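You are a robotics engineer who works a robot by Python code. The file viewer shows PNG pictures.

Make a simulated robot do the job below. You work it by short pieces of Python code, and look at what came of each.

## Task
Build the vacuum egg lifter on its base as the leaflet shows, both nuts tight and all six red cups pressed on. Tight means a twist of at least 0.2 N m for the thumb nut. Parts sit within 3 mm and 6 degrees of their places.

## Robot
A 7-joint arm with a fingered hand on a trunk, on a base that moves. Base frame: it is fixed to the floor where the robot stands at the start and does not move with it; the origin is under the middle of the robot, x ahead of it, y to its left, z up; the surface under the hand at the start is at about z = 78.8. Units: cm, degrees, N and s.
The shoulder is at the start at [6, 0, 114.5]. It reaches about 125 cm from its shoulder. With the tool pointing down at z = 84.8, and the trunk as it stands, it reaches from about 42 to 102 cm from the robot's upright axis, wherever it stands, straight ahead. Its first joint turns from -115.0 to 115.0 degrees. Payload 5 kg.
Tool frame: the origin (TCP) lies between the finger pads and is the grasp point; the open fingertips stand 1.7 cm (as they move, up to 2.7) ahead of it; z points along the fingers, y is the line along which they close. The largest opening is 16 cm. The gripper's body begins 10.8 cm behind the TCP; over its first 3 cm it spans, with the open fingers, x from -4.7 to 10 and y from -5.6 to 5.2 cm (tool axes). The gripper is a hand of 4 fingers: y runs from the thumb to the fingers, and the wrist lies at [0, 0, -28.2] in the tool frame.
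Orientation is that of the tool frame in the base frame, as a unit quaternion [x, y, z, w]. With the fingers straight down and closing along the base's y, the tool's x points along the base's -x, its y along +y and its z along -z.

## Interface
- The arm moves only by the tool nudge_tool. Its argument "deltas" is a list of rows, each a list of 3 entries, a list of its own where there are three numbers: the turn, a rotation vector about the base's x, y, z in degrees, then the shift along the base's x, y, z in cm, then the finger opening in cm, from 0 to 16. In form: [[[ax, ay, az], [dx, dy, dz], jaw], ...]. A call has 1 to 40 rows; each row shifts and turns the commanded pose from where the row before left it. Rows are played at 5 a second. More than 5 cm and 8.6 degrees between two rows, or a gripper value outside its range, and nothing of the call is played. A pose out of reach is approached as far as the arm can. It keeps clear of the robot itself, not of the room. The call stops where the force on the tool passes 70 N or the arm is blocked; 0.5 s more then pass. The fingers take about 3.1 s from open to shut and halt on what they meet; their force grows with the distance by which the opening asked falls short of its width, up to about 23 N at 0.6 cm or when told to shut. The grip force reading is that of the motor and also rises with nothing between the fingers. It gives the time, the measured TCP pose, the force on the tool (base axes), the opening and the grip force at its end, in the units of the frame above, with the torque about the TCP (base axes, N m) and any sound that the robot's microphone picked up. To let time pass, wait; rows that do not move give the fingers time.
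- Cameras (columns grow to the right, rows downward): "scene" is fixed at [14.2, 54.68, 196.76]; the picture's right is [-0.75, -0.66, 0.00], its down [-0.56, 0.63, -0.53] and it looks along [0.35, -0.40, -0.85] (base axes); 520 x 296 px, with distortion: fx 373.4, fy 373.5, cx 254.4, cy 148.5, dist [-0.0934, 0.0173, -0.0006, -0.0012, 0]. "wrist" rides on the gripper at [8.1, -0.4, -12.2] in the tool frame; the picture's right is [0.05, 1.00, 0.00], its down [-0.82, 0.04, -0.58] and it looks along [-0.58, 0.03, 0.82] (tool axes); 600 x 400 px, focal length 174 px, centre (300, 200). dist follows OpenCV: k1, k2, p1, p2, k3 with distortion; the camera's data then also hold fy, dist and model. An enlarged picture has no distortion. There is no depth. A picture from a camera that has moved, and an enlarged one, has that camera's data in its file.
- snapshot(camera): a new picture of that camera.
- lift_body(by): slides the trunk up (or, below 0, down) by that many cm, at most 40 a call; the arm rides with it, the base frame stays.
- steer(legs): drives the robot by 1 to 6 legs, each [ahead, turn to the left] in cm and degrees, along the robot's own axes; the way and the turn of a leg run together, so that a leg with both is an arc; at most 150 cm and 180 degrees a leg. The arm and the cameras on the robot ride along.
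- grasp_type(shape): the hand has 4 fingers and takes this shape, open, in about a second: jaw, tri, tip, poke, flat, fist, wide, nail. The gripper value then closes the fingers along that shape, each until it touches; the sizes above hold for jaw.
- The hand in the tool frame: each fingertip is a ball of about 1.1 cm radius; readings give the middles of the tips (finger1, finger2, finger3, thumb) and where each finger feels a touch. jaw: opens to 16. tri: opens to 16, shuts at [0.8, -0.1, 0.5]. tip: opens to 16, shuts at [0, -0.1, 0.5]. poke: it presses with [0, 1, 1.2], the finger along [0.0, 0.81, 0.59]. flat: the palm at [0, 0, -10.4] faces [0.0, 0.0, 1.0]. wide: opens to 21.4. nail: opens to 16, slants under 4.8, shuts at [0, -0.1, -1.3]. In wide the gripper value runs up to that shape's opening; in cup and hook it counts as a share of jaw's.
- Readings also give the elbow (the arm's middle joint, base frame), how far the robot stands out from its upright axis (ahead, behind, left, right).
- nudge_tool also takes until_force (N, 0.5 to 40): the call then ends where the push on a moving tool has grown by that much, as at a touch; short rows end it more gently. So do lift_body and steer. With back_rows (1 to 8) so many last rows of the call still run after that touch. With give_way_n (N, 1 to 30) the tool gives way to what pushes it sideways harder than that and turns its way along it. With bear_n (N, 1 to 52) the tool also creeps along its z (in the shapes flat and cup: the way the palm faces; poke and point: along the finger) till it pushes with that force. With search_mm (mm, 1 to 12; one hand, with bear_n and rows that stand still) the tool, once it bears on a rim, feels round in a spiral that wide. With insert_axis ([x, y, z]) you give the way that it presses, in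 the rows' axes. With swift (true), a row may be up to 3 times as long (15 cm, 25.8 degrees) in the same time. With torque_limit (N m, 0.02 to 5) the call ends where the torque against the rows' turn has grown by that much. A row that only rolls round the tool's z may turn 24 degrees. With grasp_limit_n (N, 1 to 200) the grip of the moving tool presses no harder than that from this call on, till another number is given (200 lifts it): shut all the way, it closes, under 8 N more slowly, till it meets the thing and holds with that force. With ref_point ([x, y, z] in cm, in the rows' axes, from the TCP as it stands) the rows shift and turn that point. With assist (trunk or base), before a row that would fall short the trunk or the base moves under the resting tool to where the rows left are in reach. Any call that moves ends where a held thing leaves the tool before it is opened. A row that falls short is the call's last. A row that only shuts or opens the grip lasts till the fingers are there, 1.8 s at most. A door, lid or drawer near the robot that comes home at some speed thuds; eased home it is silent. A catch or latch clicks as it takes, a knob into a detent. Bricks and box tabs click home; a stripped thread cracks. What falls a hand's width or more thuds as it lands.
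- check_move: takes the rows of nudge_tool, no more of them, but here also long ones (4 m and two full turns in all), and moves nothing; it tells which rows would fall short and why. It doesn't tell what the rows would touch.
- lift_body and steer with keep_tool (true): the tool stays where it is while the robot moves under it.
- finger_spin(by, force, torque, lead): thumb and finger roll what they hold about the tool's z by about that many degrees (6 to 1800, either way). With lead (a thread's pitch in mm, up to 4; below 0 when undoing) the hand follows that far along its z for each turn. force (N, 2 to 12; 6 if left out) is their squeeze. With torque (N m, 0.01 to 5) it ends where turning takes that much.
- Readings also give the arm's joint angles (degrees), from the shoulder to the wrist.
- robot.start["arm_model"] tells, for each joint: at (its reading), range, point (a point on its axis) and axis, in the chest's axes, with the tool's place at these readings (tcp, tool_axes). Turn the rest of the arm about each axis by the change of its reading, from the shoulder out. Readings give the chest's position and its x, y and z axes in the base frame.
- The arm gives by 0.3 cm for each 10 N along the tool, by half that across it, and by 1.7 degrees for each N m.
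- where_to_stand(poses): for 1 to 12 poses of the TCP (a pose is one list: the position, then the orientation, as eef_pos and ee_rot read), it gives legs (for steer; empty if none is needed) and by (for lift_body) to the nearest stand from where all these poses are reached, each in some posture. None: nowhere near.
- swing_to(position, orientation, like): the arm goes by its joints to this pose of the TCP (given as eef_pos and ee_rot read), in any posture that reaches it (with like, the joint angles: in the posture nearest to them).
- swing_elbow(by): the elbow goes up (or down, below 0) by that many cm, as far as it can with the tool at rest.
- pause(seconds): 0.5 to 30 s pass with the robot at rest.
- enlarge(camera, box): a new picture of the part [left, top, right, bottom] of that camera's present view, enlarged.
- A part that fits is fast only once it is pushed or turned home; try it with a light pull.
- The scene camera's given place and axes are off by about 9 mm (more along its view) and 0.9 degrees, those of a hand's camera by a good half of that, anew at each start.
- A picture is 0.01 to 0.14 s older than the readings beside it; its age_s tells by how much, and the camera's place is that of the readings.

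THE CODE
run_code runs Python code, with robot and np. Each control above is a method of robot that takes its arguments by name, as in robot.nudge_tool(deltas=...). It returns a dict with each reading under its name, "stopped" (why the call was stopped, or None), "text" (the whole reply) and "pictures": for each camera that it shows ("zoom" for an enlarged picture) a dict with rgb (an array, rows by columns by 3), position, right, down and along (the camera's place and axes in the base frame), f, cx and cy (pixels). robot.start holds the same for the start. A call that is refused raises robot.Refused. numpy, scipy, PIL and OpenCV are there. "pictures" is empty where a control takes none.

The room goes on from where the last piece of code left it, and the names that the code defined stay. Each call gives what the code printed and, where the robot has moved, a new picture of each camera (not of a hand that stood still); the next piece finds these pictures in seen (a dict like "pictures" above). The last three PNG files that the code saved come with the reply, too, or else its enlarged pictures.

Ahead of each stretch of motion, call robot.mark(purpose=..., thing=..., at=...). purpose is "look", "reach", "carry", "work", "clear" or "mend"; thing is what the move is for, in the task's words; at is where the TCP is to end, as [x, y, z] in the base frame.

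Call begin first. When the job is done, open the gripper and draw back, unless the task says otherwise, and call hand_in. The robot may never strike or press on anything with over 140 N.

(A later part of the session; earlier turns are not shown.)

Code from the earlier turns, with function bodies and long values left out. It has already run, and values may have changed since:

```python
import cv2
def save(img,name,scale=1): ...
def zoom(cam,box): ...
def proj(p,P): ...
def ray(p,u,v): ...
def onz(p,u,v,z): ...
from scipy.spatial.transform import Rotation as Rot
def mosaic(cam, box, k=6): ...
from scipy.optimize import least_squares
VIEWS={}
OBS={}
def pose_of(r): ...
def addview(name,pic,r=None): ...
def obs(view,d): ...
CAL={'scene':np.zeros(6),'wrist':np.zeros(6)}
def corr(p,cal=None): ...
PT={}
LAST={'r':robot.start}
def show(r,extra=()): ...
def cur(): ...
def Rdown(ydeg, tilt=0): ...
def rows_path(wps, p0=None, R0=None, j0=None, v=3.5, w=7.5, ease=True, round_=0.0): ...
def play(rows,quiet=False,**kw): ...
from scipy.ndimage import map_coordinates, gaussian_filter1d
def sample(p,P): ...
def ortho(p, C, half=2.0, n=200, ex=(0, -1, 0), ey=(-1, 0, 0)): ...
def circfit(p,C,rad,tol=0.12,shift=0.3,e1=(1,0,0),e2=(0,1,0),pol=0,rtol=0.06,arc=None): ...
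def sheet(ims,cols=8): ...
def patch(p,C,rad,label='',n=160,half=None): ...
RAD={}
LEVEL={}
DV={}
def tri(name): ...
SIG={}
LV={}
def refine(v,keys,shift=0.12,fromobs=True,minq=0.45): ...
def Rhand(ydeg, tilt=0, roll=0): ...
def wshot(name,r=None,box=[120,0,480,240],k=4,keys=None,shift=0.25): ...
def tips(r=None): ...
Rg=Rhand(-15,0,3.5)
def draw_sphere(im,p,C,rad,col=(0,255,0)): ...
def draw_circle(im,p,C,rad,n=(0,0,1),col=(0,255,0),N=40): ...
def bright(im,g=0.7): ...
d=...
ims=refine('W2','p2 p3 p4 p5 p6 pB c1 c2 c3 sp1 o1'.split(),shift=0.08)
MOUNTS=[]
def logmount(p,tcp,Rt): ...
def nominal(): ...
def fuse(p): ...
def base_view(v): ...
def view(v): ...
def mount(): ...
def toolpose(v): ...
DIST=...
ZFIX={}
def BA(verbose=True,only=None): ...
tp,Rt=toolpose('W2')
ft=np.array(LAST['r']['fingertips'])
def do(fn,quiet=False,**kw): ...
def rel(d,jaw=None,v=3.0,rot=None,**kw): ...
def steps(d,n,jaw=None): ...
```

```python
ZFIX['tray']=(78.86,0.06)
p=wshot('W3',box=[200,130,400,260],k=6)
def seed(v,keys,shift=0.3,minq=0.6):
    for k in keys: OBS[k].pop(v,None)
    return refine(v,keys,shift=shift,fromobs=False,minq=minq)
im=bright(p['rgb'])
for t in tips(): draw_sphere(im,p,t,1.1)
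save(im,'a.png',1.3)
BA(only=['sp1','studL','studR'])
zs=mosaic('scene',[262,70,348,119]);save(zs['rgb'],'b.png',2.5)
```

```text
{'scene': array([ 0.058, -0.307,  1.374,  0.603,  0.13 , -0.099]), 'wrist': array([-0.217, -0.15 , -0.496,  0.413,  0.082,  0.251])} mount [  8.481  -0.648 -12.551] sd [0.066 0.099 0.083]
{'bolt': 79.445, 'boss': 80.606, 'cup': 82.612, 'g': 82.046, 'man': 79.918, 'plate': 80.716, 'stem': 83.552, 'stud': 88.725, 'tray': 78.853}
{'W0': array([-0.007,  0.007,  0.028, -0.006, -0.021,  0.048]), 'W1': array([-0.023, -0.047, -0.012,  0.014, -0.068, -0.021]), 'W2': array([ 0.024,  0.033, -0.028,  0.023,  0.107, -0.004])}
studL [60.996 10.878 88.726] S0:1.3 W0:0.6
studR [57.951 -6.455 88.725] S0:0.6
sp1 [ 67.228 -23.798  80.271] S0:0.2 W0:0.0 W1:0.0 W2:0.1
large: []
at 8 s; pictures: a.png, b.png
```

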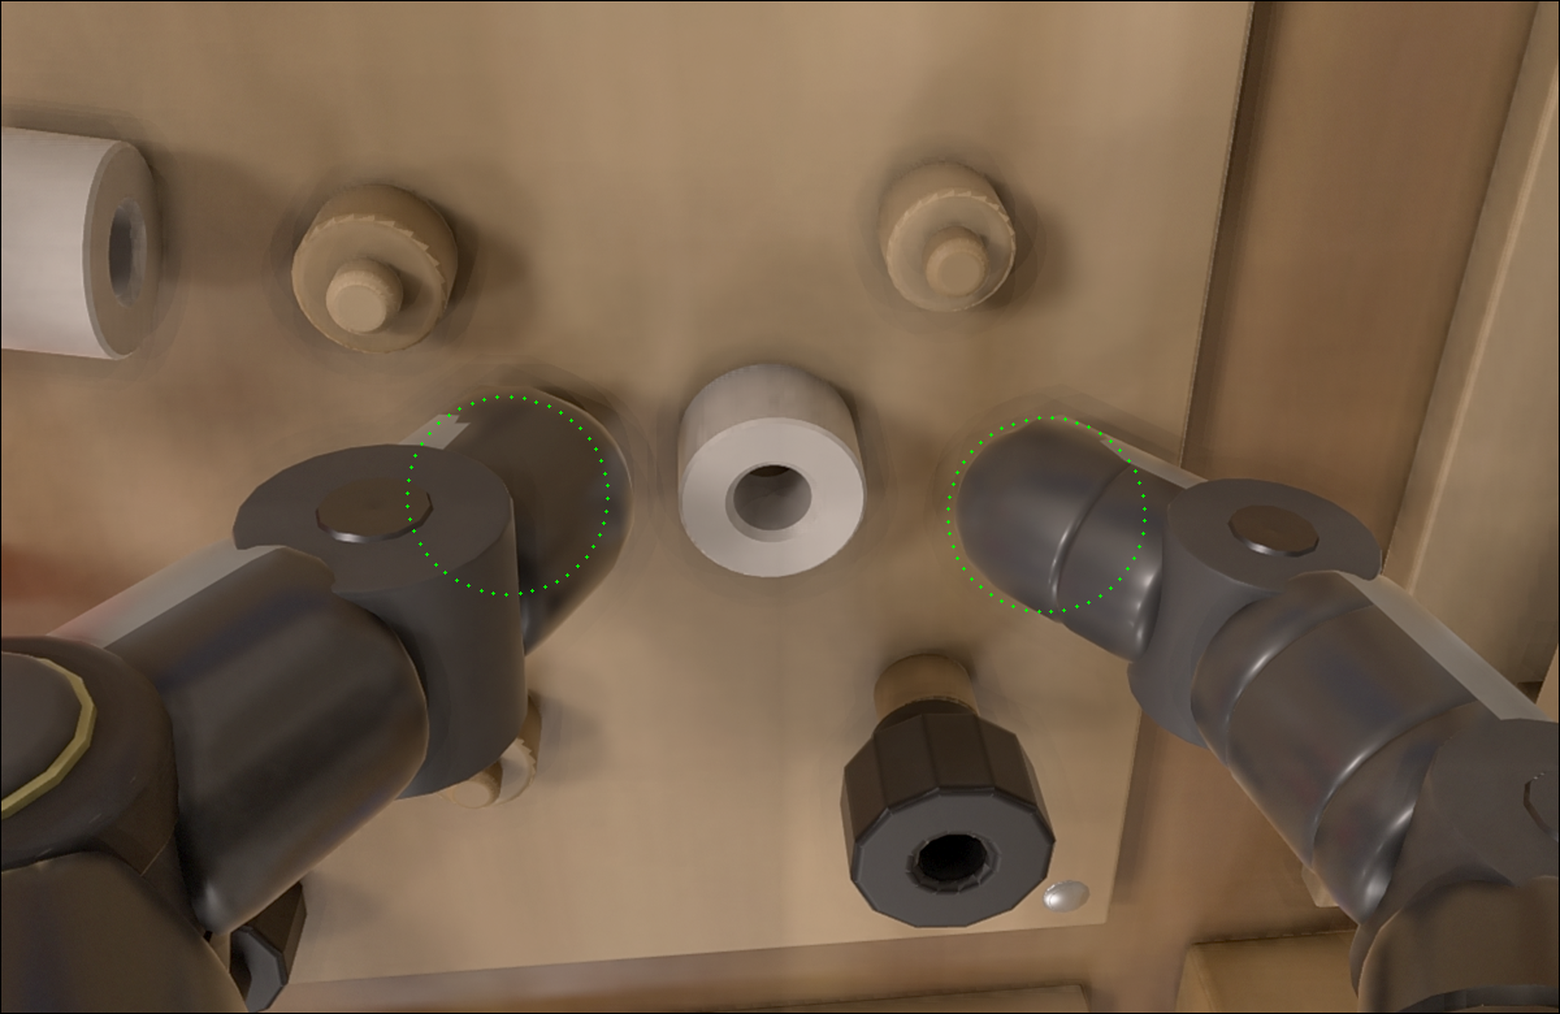

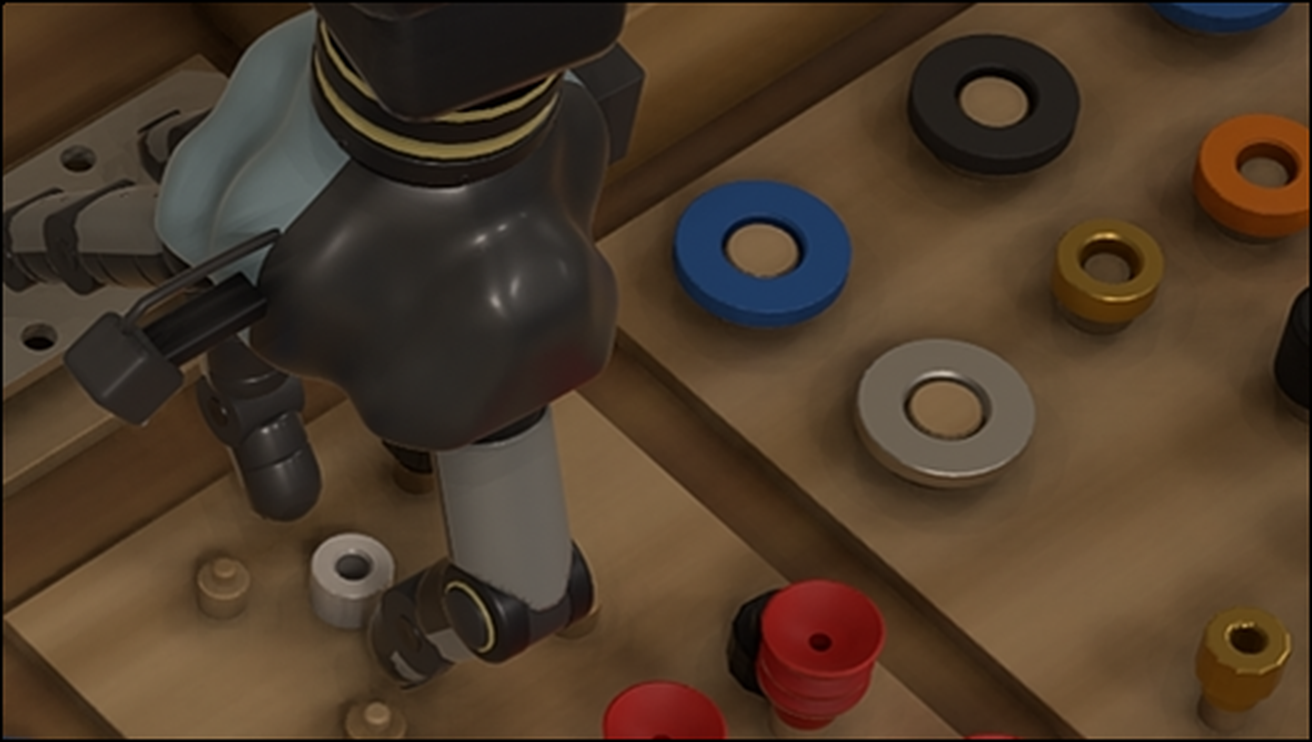

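```python
yv=Rdown(-15)[:,1];xv=Rdown(-15)[:,0]
d=-0.2*yv+np.array([0,0,-0.15])
rv=np.degrees((Rot.from_matrix(Rdown(-15))*Rot.from_matrix(Rg).inv()).as_rotvec())
rows=[[list(rv/2),list(d/2),3.4],[list(rv/2),list(d/2),3.0],[[0,0,0],[0,0,0],0.0]]
r=play(rows,grasp_limit_n=10)
print(tips())
p=wshot('W4',box=[240,150,360,235],k=6)
im=bright(p['rgb'])
save(im,'a.png',1.5)
```

```text
t: 10.2 | eef_pos: [67.4, -23.71, 80.91] | ee_rot: [0.792, 0.61, 0.008, 0.009] | wrist_force: [2.1, -0.7, 4.6] | torque: [-0.16, -0.61, 0.03] | width: 2.11 | gripper_force: 9.8 | fingertips: [[3.0, 10.92, -0.38], [-0.02, 1.65, 0.48], [-2.94, 11.08, -0.29], [-0.02, -2.26, 0.22]] | touch: [[3.22, 10.98, 0.66], [-0.01, 0.87, 0.5], [-3.02, 11.04, 0.58], [-0.05, -1.32, 0.47]] | joint angles: [21.4, 45.0, 0.2, 104.8, 0.1, 28.8, -6.6]
[[ 78.712 -23.595  81.557]
 [ 69.001 -24.153  80.47 ]
 [ 77.352 -29.38   81.461]
 [ 65.216 -23.153  80.636]]
at 10 s; pictures: scene, wrist, a.png
```

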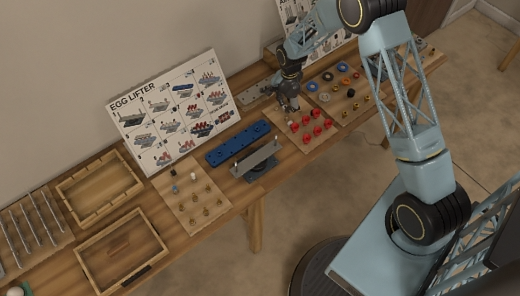

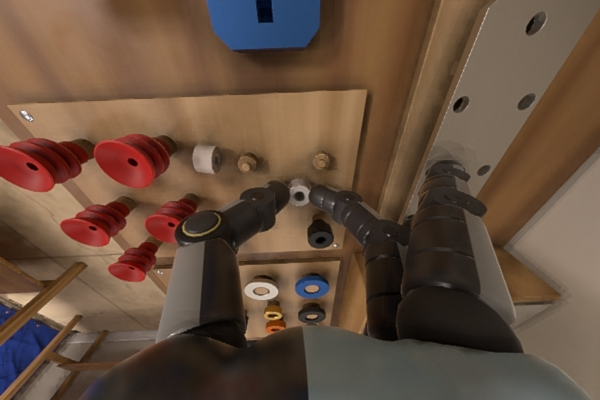

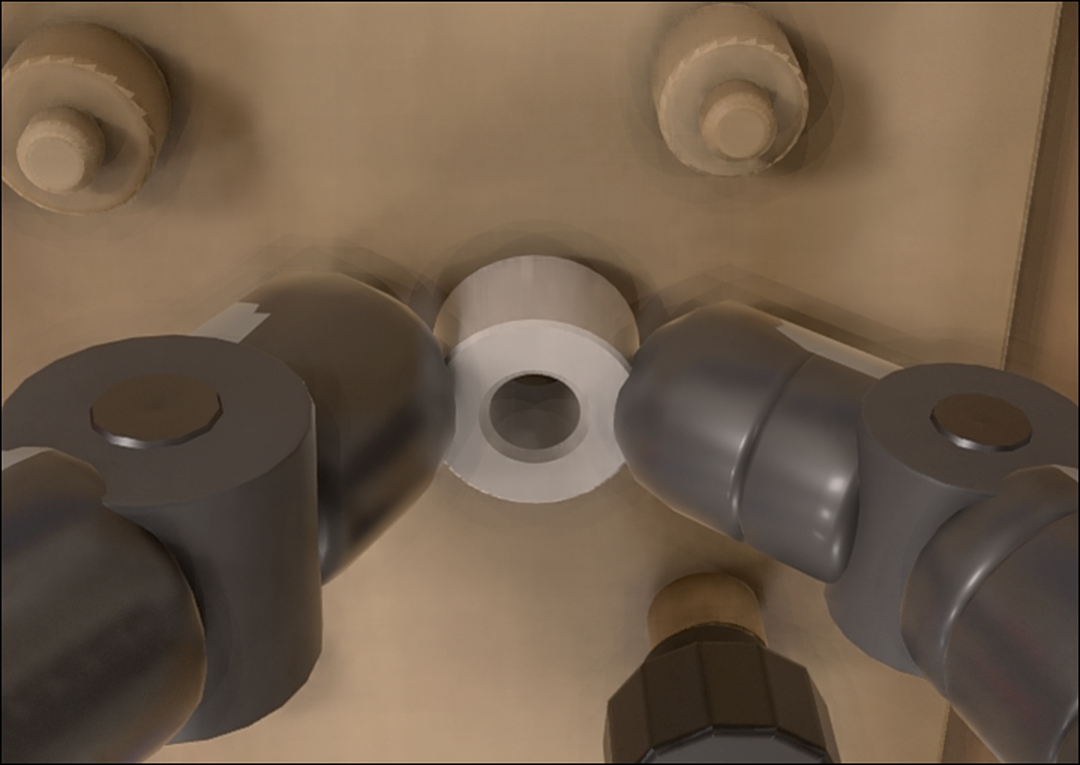

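```python
robot.mark(purpose='carry',thing='spacer to the right stud',at=[58,-6.5,91])
r=play(steps([0,0,0.8],2)+steps([0,0,1.6],2)+steps([0,0,4.5],3))
p=wshot('W5',box=[140,0,460,270],k=6)
ims=seed('W5','p2 p3 p4 p5 p6 pB c1 c2 o1'.split(),shift=0.35)
save(sheet(ims,9),'b.png')
save(bright(p['rgb'][900:1400,600:1320]),'a.png',1.5)
```

```text
t: 12.1 | eef_pos: [67.17, -23.79, 87.51] | ee_rot: [0.792, 0.61, 0.002, 0.003] | wrist_force: [0.2, 0.6, -0.3] | torque: [-0.01, -0.02, 0.02] | width: 2.05 | gripper_force: 9.8 | fingertips: [[3.03, 9.71, 0.43], [-0.02, 1.65, 0.48], [-3.03, 10.27, 0.2], [-0.02, -2.32, 0.43]] | touch: [-, [0.01, 0.8, 0.49], -, [0.0, -1.1, 0.55]] | joint angles: [21.4, 39.1, 0.0, 104.9, 0.1, 35.6, -6.6]
at 12 s; pictures: scene, wrist, b.png, a.png
```

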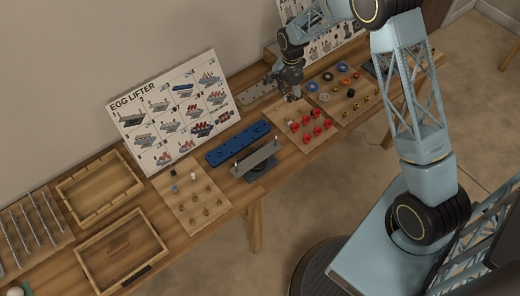

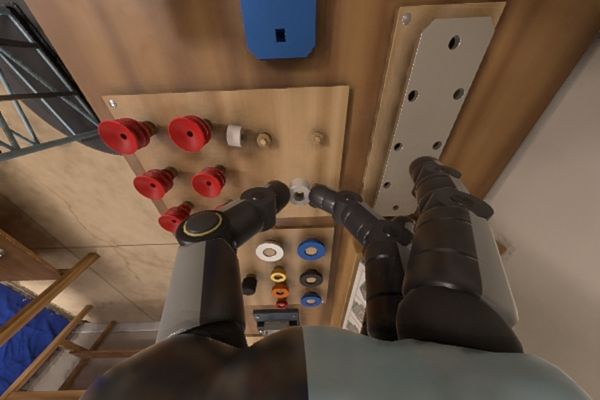

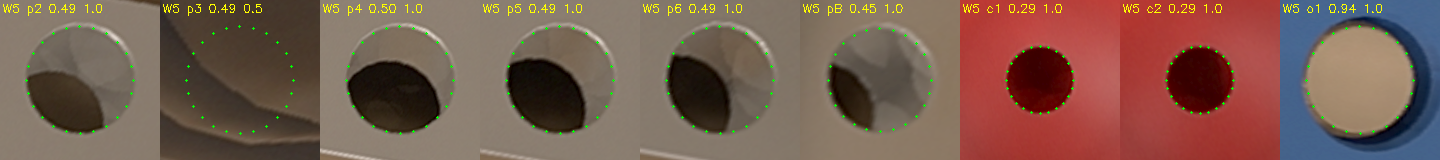

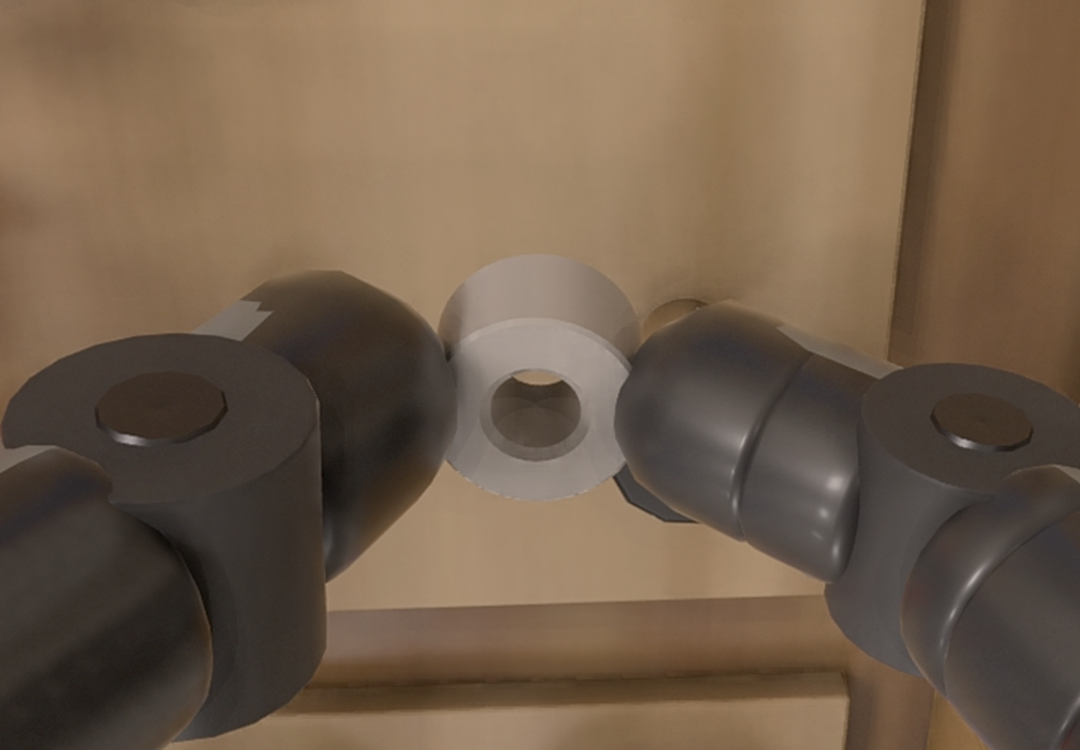

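```python
def basis(n):
    n=np.array(n,float);n/=np.linalg.norm(n);a=np.cross(n,[0.0,1,0.0]) if abs(n[1])<0.9 else np.cross(n,[1.,0,0]);a/=np.linalg.norm(a);return a,np.cross(n,a),n
def model_pts(p,C,n,model):
    # model: ('c',h,r,mode) circles; ('s',h0,h1,r) outline of a cylinder. n is the part's own up.
    a,b,n=basis(n);Ps=[];Ts=[]
    for m in model:
        if m[0]=='c':
            _,h,r_,mode=m[:4];N=int(np.clip(r_*70,24,72));th=np.linspace(0,2*np.pi,N,endpoint=False)[:,None]
            D=np.cos(th)*a+np.sin(th)*b;P=C+h*n+r_*D;T=np.cross(n,D);V=p['position']-P;V/=np.linalg.norm(V,axis=1)[:,None]
            f=(D*V).sum(1);k=np.ones(N,bool) if mode=='all' else (f>0.08 if mode=='front' else f<-0.08)
            Ps.append(P[k]);Ts.append(T[k])
        else:
            _,h0,h1,r_=m;V=p['position']-C;V=V-n*(V@n);L=np.linalg.norm(V);V/=L;w=np.cross(n,V);c=min(r_/L,0.99)
            for s in (1,-1):
                hs=np.linspace(h0,h1,max(4,int(abs(h1-h0)*14)))[:,None];Ps.append(C+hs*n+r_*(c*V+s*np.sqrt(1-c*c)*w));Ts.append(np.tile(n,(len(hs),1)))
    return np.concatenate(Ps),np.concatenate(Ts)
def edge_search(p,P,T,s):
    uv=proj(p,P);t=proj(p,P+0.01*T)-uv;t/=np.linalg.norm(t,axis=1)[:,None]+1e-12;N=np.stack([-t[:,1],t[:,0]],1)
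    o=np.arange(-s-2,s+2.01,0.5);v=0
    for dt in (-1.2,0,1.2):
        G=uv[:,None,:]+o[None,:,None]*N[:,None,:]+dt*t[:,None,:]-0.5
        v=v+np.stack([map_coordinates(p['rgb'][...,c].astype(np.float32) if 'f32' not in p else p['f32'][c],[G[...,1],G[...,0]],order=1,cval=np.nan) for c in range(3)],-1)/3
    ok=~np.isnan(v).any((1,2));v=np.sqrt(np.nan_to_num(v)+4)
    g=np.linalg.norm(gaussian_filter1d(v,1.4,axis=1,order=1),axis=-1)[:,4:-4];o=o[4:-4]
    k=(g*np.exp(-0.5*(o/(0.9*s))**2)).argmax(1);ok&=(k>0)&(k<len(o)-1);k=np.clip(k,1,len(o)-2);i=np.arange(len(k))
    den=g[i,k-1]-2*g[i,k]+g[i,k+1];off=o[k]+0.5*np.clip(0.5*(g[i,k-1]-g[i,k+1])/np.where(np.abs(den)<1e-9,-1e-9,den),-1,1)
    w=np.clip(g[i,k]/0.08,0,1)*ok
    return uv+off[:,None]*N,N,w
def fitrev(ps,C,n,model,sC=(1,1,1),sn=10.,ss=(8,5,3,2,2),mask=None,frame=np.eye(3)):
    if isinstance(ps,dict): ps=[ps]
    ps=[dict(p,f32=[p['rgb'][...,c].astype(np.float32) for c in range(3)]) for p in ps]
    C=np.array(C,float);n=np.array(n,float)/np.linalg.norm(n);C0=C.copy();n0=n.copy();a0,b0,_=basis(n0)
    for s in ss:
        data=[]
        for p in ps:
            P,T=model_pts(p,C,n,model)
            if mask is not None: k=mask(p,P);P=P[k];T=T[k]
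            data.append((p,P-C)+edge_search(p,P,T,s))
        a,b,_=basis(n)
        def res(x):
            Rr=Rot.from_rotvec(np.radians(x[3]*a+x[4]*b));n2=Rr.apply(n)
            out=[((proj(p,C+x[:3]+Rr.apply(Q))-q)*N).sum(1)*w/max(0.5,s/4) for p,Q,q,N,w in data]
            return out,np.concatenate([((C+x[:3]-C0)@frame)/np.array(sC),np.degrees([n2@a0,n2@b0])/sn])
        def f(x):
            o,pr=res(x);o=np.concatenate(o);return np.concatenate([np.sign(o)*np.sqrt(np.log1p(o*o)),pr])
        sol=least_squares(f,np.zeros(5),x_scale=[.02,.02,.02,1,1]);x=sol.x
        o=np.concatenate(res(x)[0]);w=np.concatenate([d[4] for d in data])
        C=C+x[:3];n=Rot.from_rotvec(np.radians(x[3]*a+x[4]*b)).apply(n)
    return C,n,float(((np.abs(o)<1.5)&(w>0.3)).mean())
def overlay(p,C,n,model,half=2.2,size=520,g=0.7,extra=()):
    P,_=model_pts(p,np.array(C,float),n,model);uv=proj(p,P)
    for e in extra: uv=np.concatenate([uv,proj(p,model_pts(p,np.array(e[0],float),e[1],e[2])[0])])
    c=(uv.max(0)+uv.min(0))/2;hp=half*p['f']/((np.array(C)-p['position'])@p['along']);s=size/(2*hp)
    M=np.array([[s,0,size/2-s*(c[0]-.5)-.5],[0,s,size/2-s*(c[1]-.5)-.5]])
    im=bright(cv2.warpAffine(p['rgb'],M,(size,size),flags=cv2.INTER_CUBIC),g)
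    for q in (uv-c)*s+size/2-.5: cv2.circle(im,(int(round(q[0]*8)),int(round(q[1]*8))),8,(0,255,0),-1,cv2.LINE_AA,3)
    return im
def toolview(p):
    # the same picture with the camera's calibrated place in the tool frame
    t,Rm=mount();q=dict(p);q['position']=t;q['right'],q['down'],q['along']=Rm.T;return q
def nofinger(ymax):
    return lambda p,P: np.abs(P[:,1]+0.2)<ymax
BA(only=['sp1','studL','studR','pA','pB'])
SP=[('c',0,0.5,'all'),('c',-0.05,1.1,'all'),('c',-1.47,1.1,'front'),('s',-0.1,-1.4,1.1)]
ims=[]
C,n,q=fitrev([view(v) for v in ('W0','W1','W2','S0')],PT['sp1'],[0,0,1],SP,sn=0.1,ss=(3,2,2));print(C,n,q)
ims.append(overlay(view('W2'),C,n,SP,1.8))
pt=toolview(VIEWS['W5'])
C,n,q=fitrev(pt,[0,-0.22,0.5],[0,0,-1],SP,mask=nofinger(0.85));print(C,n,q)
ims.append(overlay(pt,C,n,SP,1.8))
STUD=[('s',-0.2,-5.3,0.39),('c',0,0.33,'all')]
for k,vs in (('studL',('S0','W0')),('studR',('S0',))):
    for v in vs: ims.append(overlay(view(v),PT[k],[0,0,1],STUD+[('c',-5.6,0.39,'front')],3.2))
save(sheet(ims,3),'a.png')
```

```text
{'scene': array([ 0.079, -0.271,  1.357,  0.604,  0.134, -0.131]), 'wrist': array([-0.227, -0.14 , -0.531,  0.433,  0.089,  0.226])} mount [  8.492  -0.658 -12.586] sd [0.062 0.095 0.08 ]
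{'bolt': 79.446, 'boss': 80.601, 'cup': 82.611, 'g': 82.052, 'man': 79.913, 'plate': 80.71, 'stem': 83.551, 'stud': 88.725, 'tray': 78.853}
{'W0': array([-0.004, -0.001,  0.042,  0.001, -0.011,  0.045]), 'W1': array([-0.028, -0.067,  0.009,  0.009, -0.082, -0.033]), 'W2': array([-0.   ,  0.02 ,  0.007, -0.004,  0.103, -0.01 ]), 'W5': array([ 0.026,  0.037, -0.082,  0.026,  0.005,  0.018])}
pA [ 82.184 -15.721  80.71 ] S0:0.2 W0:0.1 W1:0.1
pB [ 79.118 -33.055  80.711] S0:0.0 W0:0.2 W2:0.1 W5:0.1
studL [60.945 10.889 88.725] S0:1.3 W0:0.6
studR [57.909 -6.445 88.725] S0:0.6
sp1 [ 67.194 -23.79   80.268] S0:0.3 W0:0.0 W1:0.0 W2:0.1
large: []
[ 67.202 -23.798  80.316] [-0.003  0.001  1.   ] 0.6868686868686869
[-0.285 -0.165  0.788] [-0.02   0.118 -0.993] 0.40625
at 12 s; pictures: a.png
```

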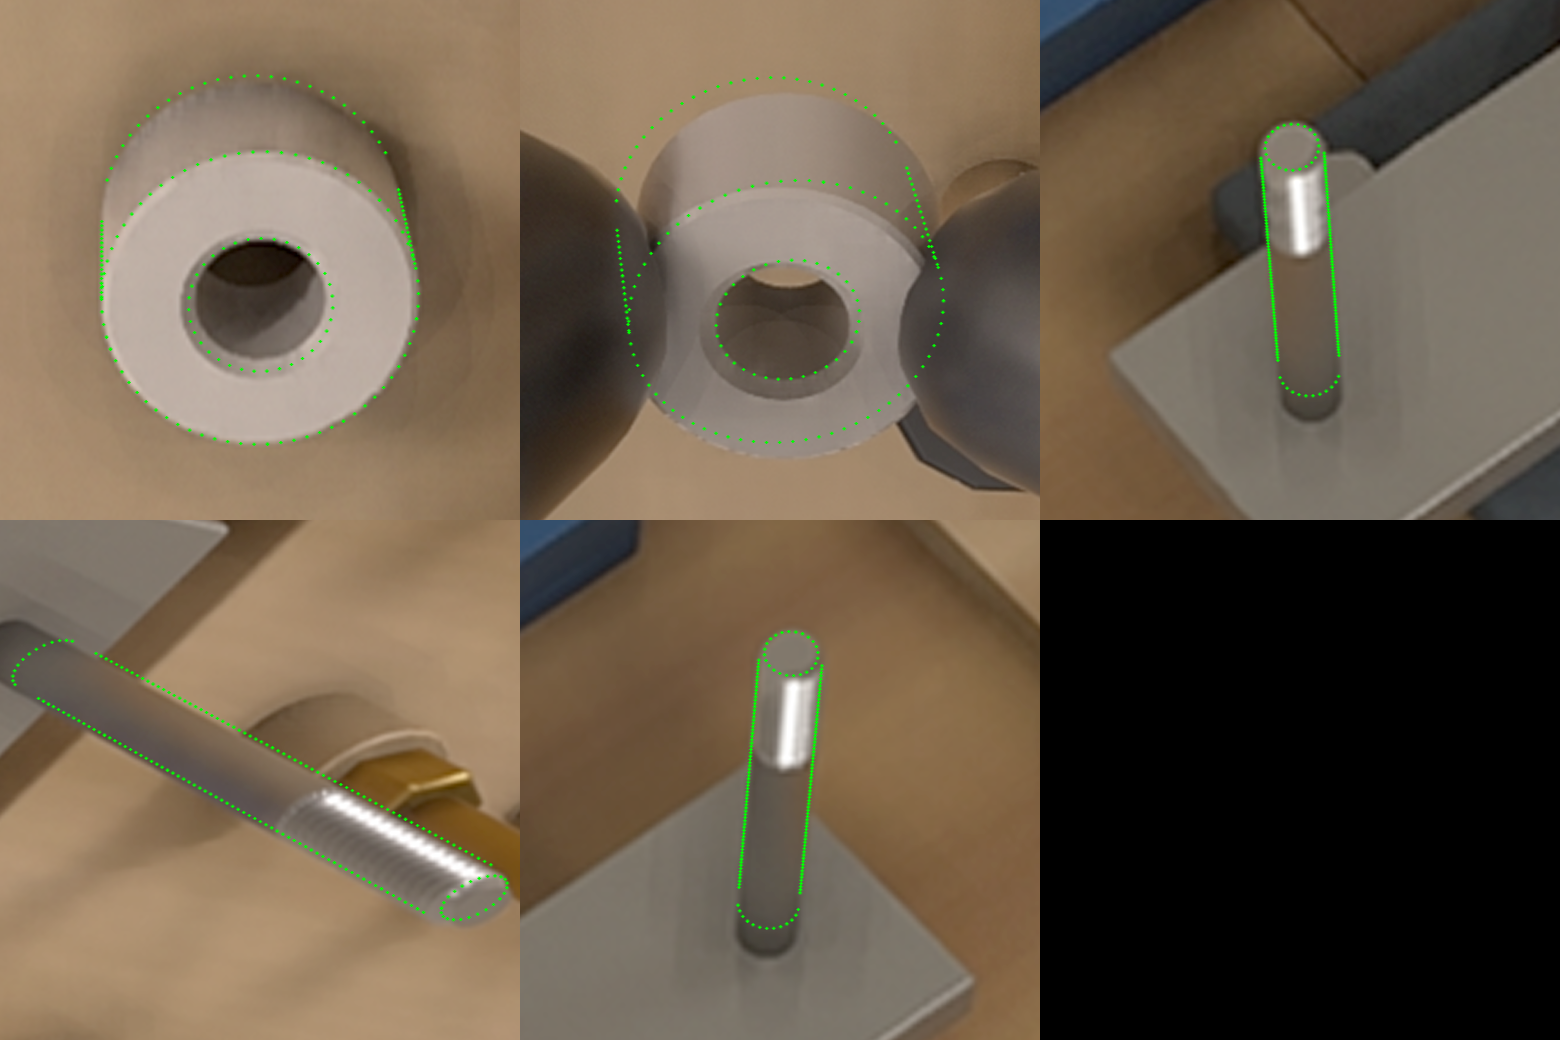

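```python
SP=[('c',0,0.53,'all'),('c',-0.08,0.45,'back'),('c',-0.08,1.1,'back'),('c',0,1.02,'front'),('c',-1.42,1.1,'front'),('s',-0.1,-1.4,1.1)]
ims=[]
C,n,q=fitrev([view(v) for v in ('W0','W1','W2')],PT['sp1'],[0,0,1],SP,sn=0.1,ss=(3,2,2));print(C,n,q)
ims.append(overlay(view('W2'),C,n,SP,1.8))
pt=toolview(VIEWS['W5'])
for z0 in (0.3,0.5,0.8):
    C0=onz(pt,956.7,1176.7,z0)
    C,n,q=fitrev(pt,C0,[0,0,-1],SP,ss=(4,3,2,2),mask=nofinger(0.8));print(C0,C,n,q)
ims.append(overlay(pt,C,n,SP,1.8))
save(sheet(ims,3),'a.png')
```

```text
[ 67.203 -23.794  80.346] [-0.002  0.003  1.   ] 0.6486988847583643
[-0.052 -0.222  0.3  ] [-0.135 -0.215  0.427] [ 0.045 -0.03  -0.999] 0.6944444444444444
[-0.185 -0.215  0.5  ] [-0.135 -0.215  0.427] [ 0.045 -0.03  -0.999] 0.6944444444444444
[-0.384 -0.205  0.8  ] [-0.135 -0.215  0.427] [ 0.045 -0.03  -0.999] 0.6944444444444444
at 12 s; pictures: a.png
```

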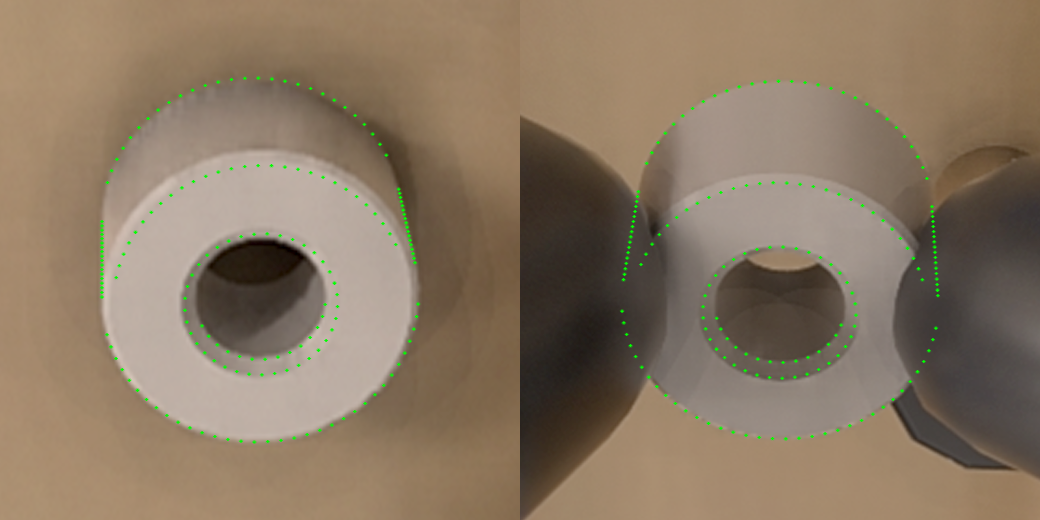

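```python
CMD={}
robot.mark(purpose='carry',thing='spacer to the left stud',at=[61.1,11.0,84.5])
inh=np.array([-0.17,-0.18,1.92])   # bottom centre of the spacer in the tool frame
R1=Rhand(-15,0,1.3)
tgt=np.array([60.945,10.889,88.73+0.9])-R1@inh
tp,Rt=toolpose('W5');print(tp,tgt)
rows=rows_path([([66.5,-18,92.5],None,0),([63,3,93],None,0),(tgt,R1,0)],p0=tp,R0=Rdown(-15),round_=0.5)
r=play(rows)
p=wshot('W6',box=[140,60,560,290],k=6)
ims=seed('W6','m1 m2 m3 m4 m5 m6 mA mB mF mS'.split(),shift=0.3)
save(sheet(ims,10),'b.png')
save(bright(p['rgb']),'a.png',0.62)
```

```text
[ 67.19  -23.827  87.647] [61.121 11.018 91.554]
t: 15.1 | eef_pos: [61.12, 11.13, 91.48] | ee_rot: [0.794, 0.608, 0.006, 0.008] | wrist_force: [0.2, 0.6, -1.0] | torque: [0.02, 0.02, 0.0] | width: 2.04 | gripper_force: 9.8 | fingertips: [[2.98, 9.37, 0.38], [-0.02, 1.65, 0.48], [-3.03, 10.27, 0.2], [-0.02, -2.32, 0.43]] | touch: [-, [0.02, 0.69, 0.5], -, [0.02, -1.23, 0.47]] | joint angles: [-11.7, 28.4, -0.2, 119.3, -0.4, 31.3, 26.8]
at 15 s; pictures: scene, wrist, b.png, a.png
```

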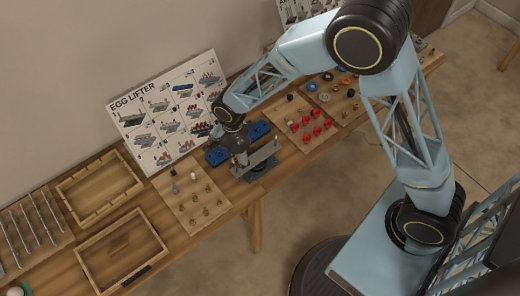

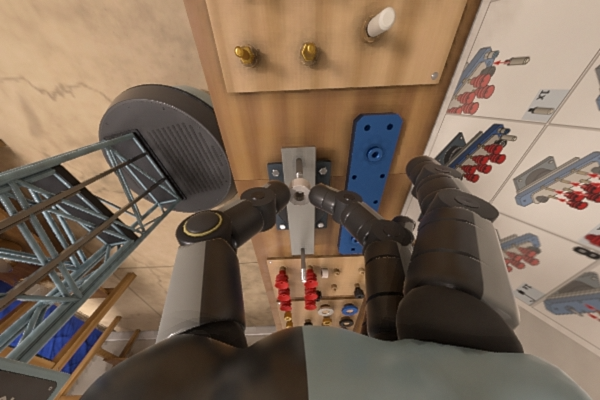

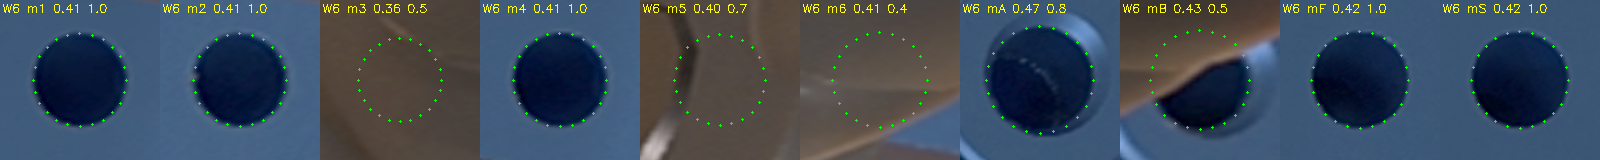

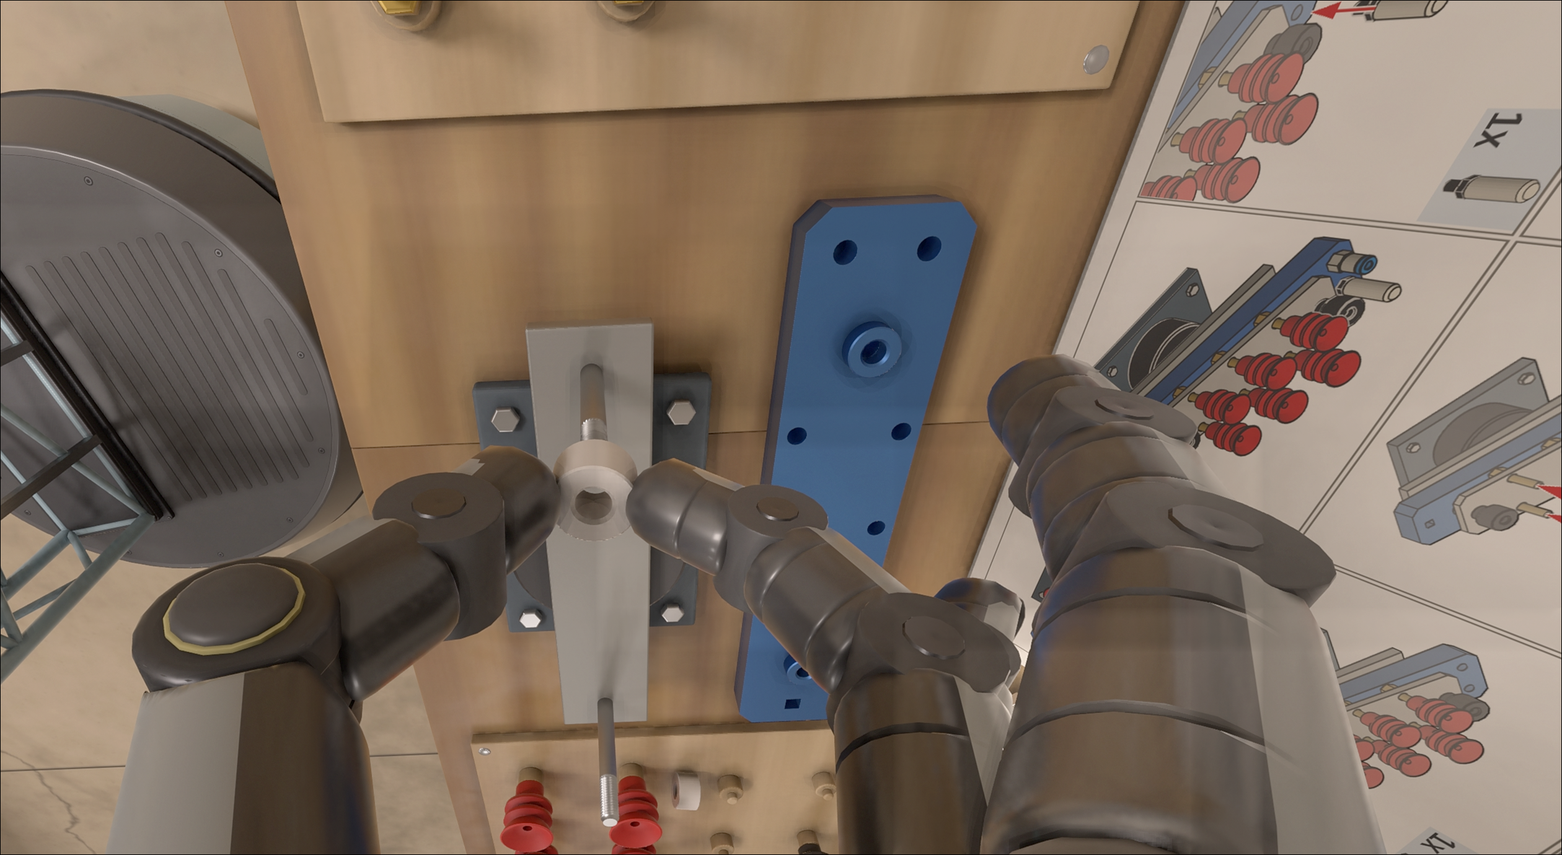

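```python
for k in ('m5','m3','m6','mB'): OBS[k].pop('W6',None)
d=dict(bL=(505,419),bR=(530,619),slf=(1096,60),srn=(485,751),studR=(610,822),msq=(793,704))
obs('W6',{k:np.array(v)/.62 for k,v in d.items()})
for k in d: SIG[k,'W6']=1.5
BA(only='studL studR mA mB mF mS m1 bL bR slf srn msq'.split())
STUD=[('s',-0.2,-6.0,0.4),('c',0,0.33,'all'),('c',-6.15,0.4,'front')]
ims=[]
def lowpart(z): return lambda p,P: (P[:,2]<z) if p['cam']=='wrist' and p['position'][2]<110 else np.ones(len(P),bool)
C,n,q=fitrev([view(v) for v in ('S0','W0','W6')],PT['studL'],[0,0,1],STUD,sn=0.03,ss=(4,3,2,2),mask=lowpart(87));print('L',C,n,q);SL=C
ims.append(overlay(view('W6'),C,n,STUD,3.2))
C,n,q=fitrev([view(v) for v in ('S0','W6')],PT['studR'],[0,0,1],STUD,sn=0.03,ss=(4,3,2,2));print('R',C,n,q);SR=C
ims.append(overlay(view('W6'),C,n,STUD,3.2))
tp,Rt=toolpose('W6');print(tp,np.linalg.norm(SL-SR))
pt=toolview(VIEWS['W6'])
C,n,q=fitrev(pt,[-0.135,-0.215,0.427],[0,0,-1],SP,ss=(4,3,2,2),sn=2,mask=nofinger(0.8));print(C,n,q)
ims.append(overlay(pt,C,n,SP,1.8))
print('top',tp+Rt@C,'bottom',tp+Rt@(C-1.5*n),'axis',Rt@n)
save(sheet(ims,3),'a.png')
```

```text
{'scene': array([-0.035, -0.315,  1.415,  0.604,  0.17 , -0.056]), 'wrist': array([-0.207, -0.137, -0.525,  0.425,  0.056,  0.271])} mount [  8.488  -0.638 -12.583] sd [0.06  0.071 0.077]
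{'bolt': 79.4, 'boss': 80.603, 'cup': 82.614, 'g': 82.052, 'man': 79.918, 'plate': 80.712, 'stem': 83.556, 'stud': 88.748, 'tray': 78.853}
{'W1': array([-0.029, -0.062,  0.017,  0.006, -0.093, -0.013]), 'W2': array([ 0.008,  0.026,  0.012, -0.007,  0.102,  0.011]), 'W5': array([ 0.034,  0.044, -0.078,  0.027,  0.005,  0.041]), 'W6': array([-0.017, -0.01 , -0.016, -0.003,  0.018, -0.088])}
srn [ 48.885 -13.462  78.852] S0:0.3 W0:0.4 W6:0.4
slf [78.968 16.286 78.853] S0:0.8 W6:0.5
bR [54.841 -2.73  79.4  ] S0:1.2 W0:0.2 W6:0.9
bL [56.863  8.509 79.399] S0:1.3 W0:0.2 W6:1.1
studL [61.013 10.854 88.748] S0:1.0 W0:0.8
studR [57.937 -6.473 88.749] S0:1.1 W6:0.8
mB [68.495 -8.702 80.603] W1:0.1 S0:0.3
msq [ 67.898 -12.131  79.917] W1:0.5 S0:0.4 W2:0.6 W6:0.6
mA [71.541  8.636 80.602] S0:0.2 W6:0.0
m1 [73.049  4.509 79.918] S0:0.1 W6:0.1
mF [70.681 12.336 79.917] S0:0.3 W6:0.1
mS [73.63  11.811 79.918] S0:0.2 W6:0.1
large: []
L [61.041 10.839 88.641] [-0. -0.  1.] 0.704331450094162
R [57.948 -6.453 88.822] [ 0. -0.  1.] 0.7261306532663316
[61.195 11.117 91.503] 17.567278348777382
[-0.161 -0.195  0.472] [ 0.041 -0.03  -0.999] 0.6
top [60.973 11.011 91.028] bottom [61.026 10.936 89.531] axis [-0.035  0.05   0.998]
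at 15 s; pictures: a.png
```

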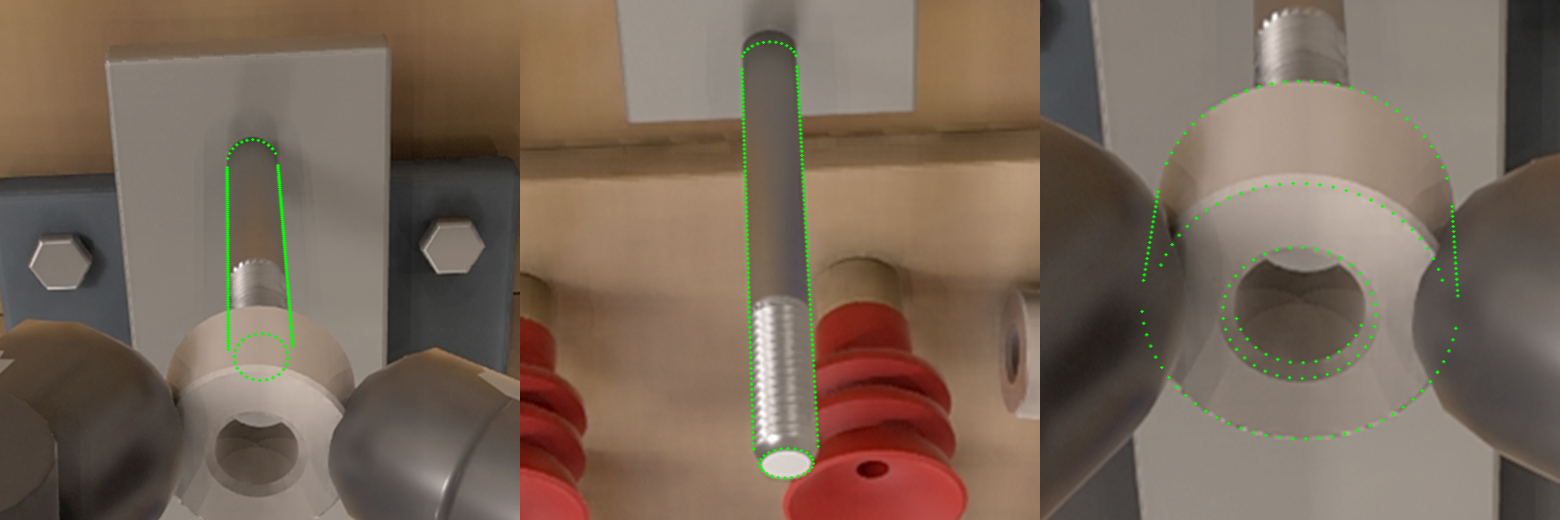

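```python
def align(tp,Rt,ptool,ntool,target,frac=1.0):
    # new tool pose with the held part's axis upright and its point ptool at target
    nw=Rt@ntool;ax=np.cross(nw,[0,0,1.]);s=np.linalg.norm(ax);ang=np.arctan2(s,nw[2])
    R2=Rot.from_rotvec(ax/max(s,1e-9)*ang*frac).as_matrix()@Rt
    return np.array(target,float)-R2@ptool,R2
SL=np.array([61.02,10.865,88.8]);SR=np.array([57.945,-6.465,88.8])
p2,R2=align(tp,Rt,C-1.5*n,n,SL+[0,0,0.35],0.8)
rows=rows_path([(p2,R2,0)],p0=tp,R0=Rt)
r=play(rows+steps([0,0,-1.5],5)+steps([0,0,-5.6],12),until_force=3.5)
```

```text
t: 19.3 | eef_pos: [61.33, 10.98, 84.17] | ee_rot: [0.794, 0.608, 0.009, -0.015] | wrist_force: [1.1, 0.1, 2.0] | torque: [0.02, 0.03, 0.01] | width: 2.04 | gripper_force: 10.4 | fingertips: [[2.98, 9.37, 0.38], [-0.02, 1.65, 0.48], [-3.03, 10.27, 0.2], [-0.02, -2.18, 0.31]] | touch: [-, [0.05, 0.77, 0.47], -, [-0.05, -1.17, 0.54]] | joint angles: [-8.8, 36.2, 1.8, 119.0, 2.0, 24.7, 23.4]
at 19 s; pictures: scene, wrist
```

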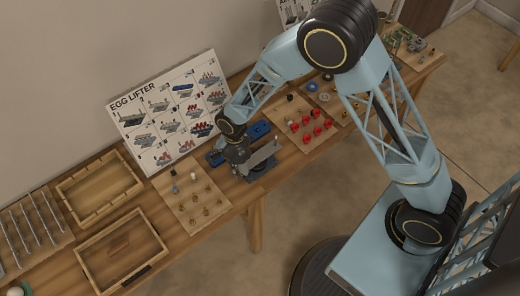

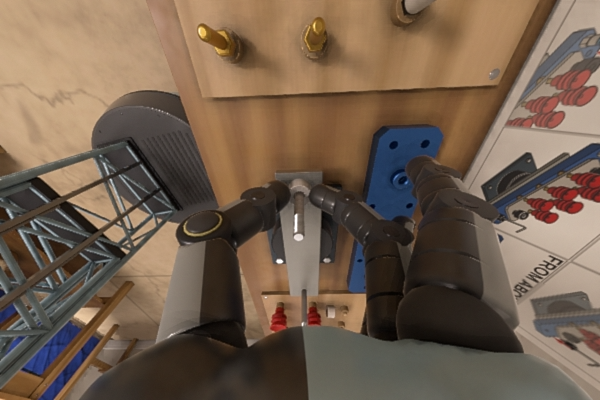

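```python
robot.mark(purpose='clear',thing='spacer on the left stud',at=[61.3,11,92])
r=play([[[0,0,0],[0,0,0],1.7]])
r=play([[[0,0,0],[0,0,0],3.6]])
p=wshot('W7',box=[200,100,460,300],k=6)
save(bright(p['rgb']),'a.png',0.9)
```

```text
t: 19.6 | eef_pos: [61.3, 10.96, 84.18] | ee_rot: [0.794, 0.608, 0.009, -0.015] | wrist_force: [0.2, 0.1, 1.4] | mean force: [0.52, -0.08, 1.89] | torque: [0.01, 0.03, -0.01] | width: 2.04 | gripper_force: 9.7 | fingertips: [[2.98, 9.37, 0.38], [-0.02, 1.65, 0.48], [-3.03, 10.27, 0.2], [-0.02, -2.18, 0.31]] | touch: [-, [-0.08, 0.83, 0.45], -, [0.0, -1.18, 0.49]] | joint angles: [-8.8, 36.1, 1.8, 119.0, 2.0, 24.7, 23.4]
t: 21.1 | eef_pos: [61.13, 11.02, 84.04] | ee_rot: [0.794, 0.608, 0.009, -0.014] | wrist_force: [0.1, 0.2, 0.4] | mean force: [0.45, -0.09, 0.98] | torque: [0.01, 0.01, 0.0] | width: 3.79 | gripper_force: 0.1 | fingertips: [[3.02, 12.43, -1.44], [-0.02, 2.92, 0.59], [-3.1, 11.98, -1.02], [0.0, -3.1, 0.42]] | joint angles: [-8.8, 36.2, 1.8, 119.0, 2.0, 24.6, 23.5]
at 21 s; pictures: scene, wrist, a.png
```

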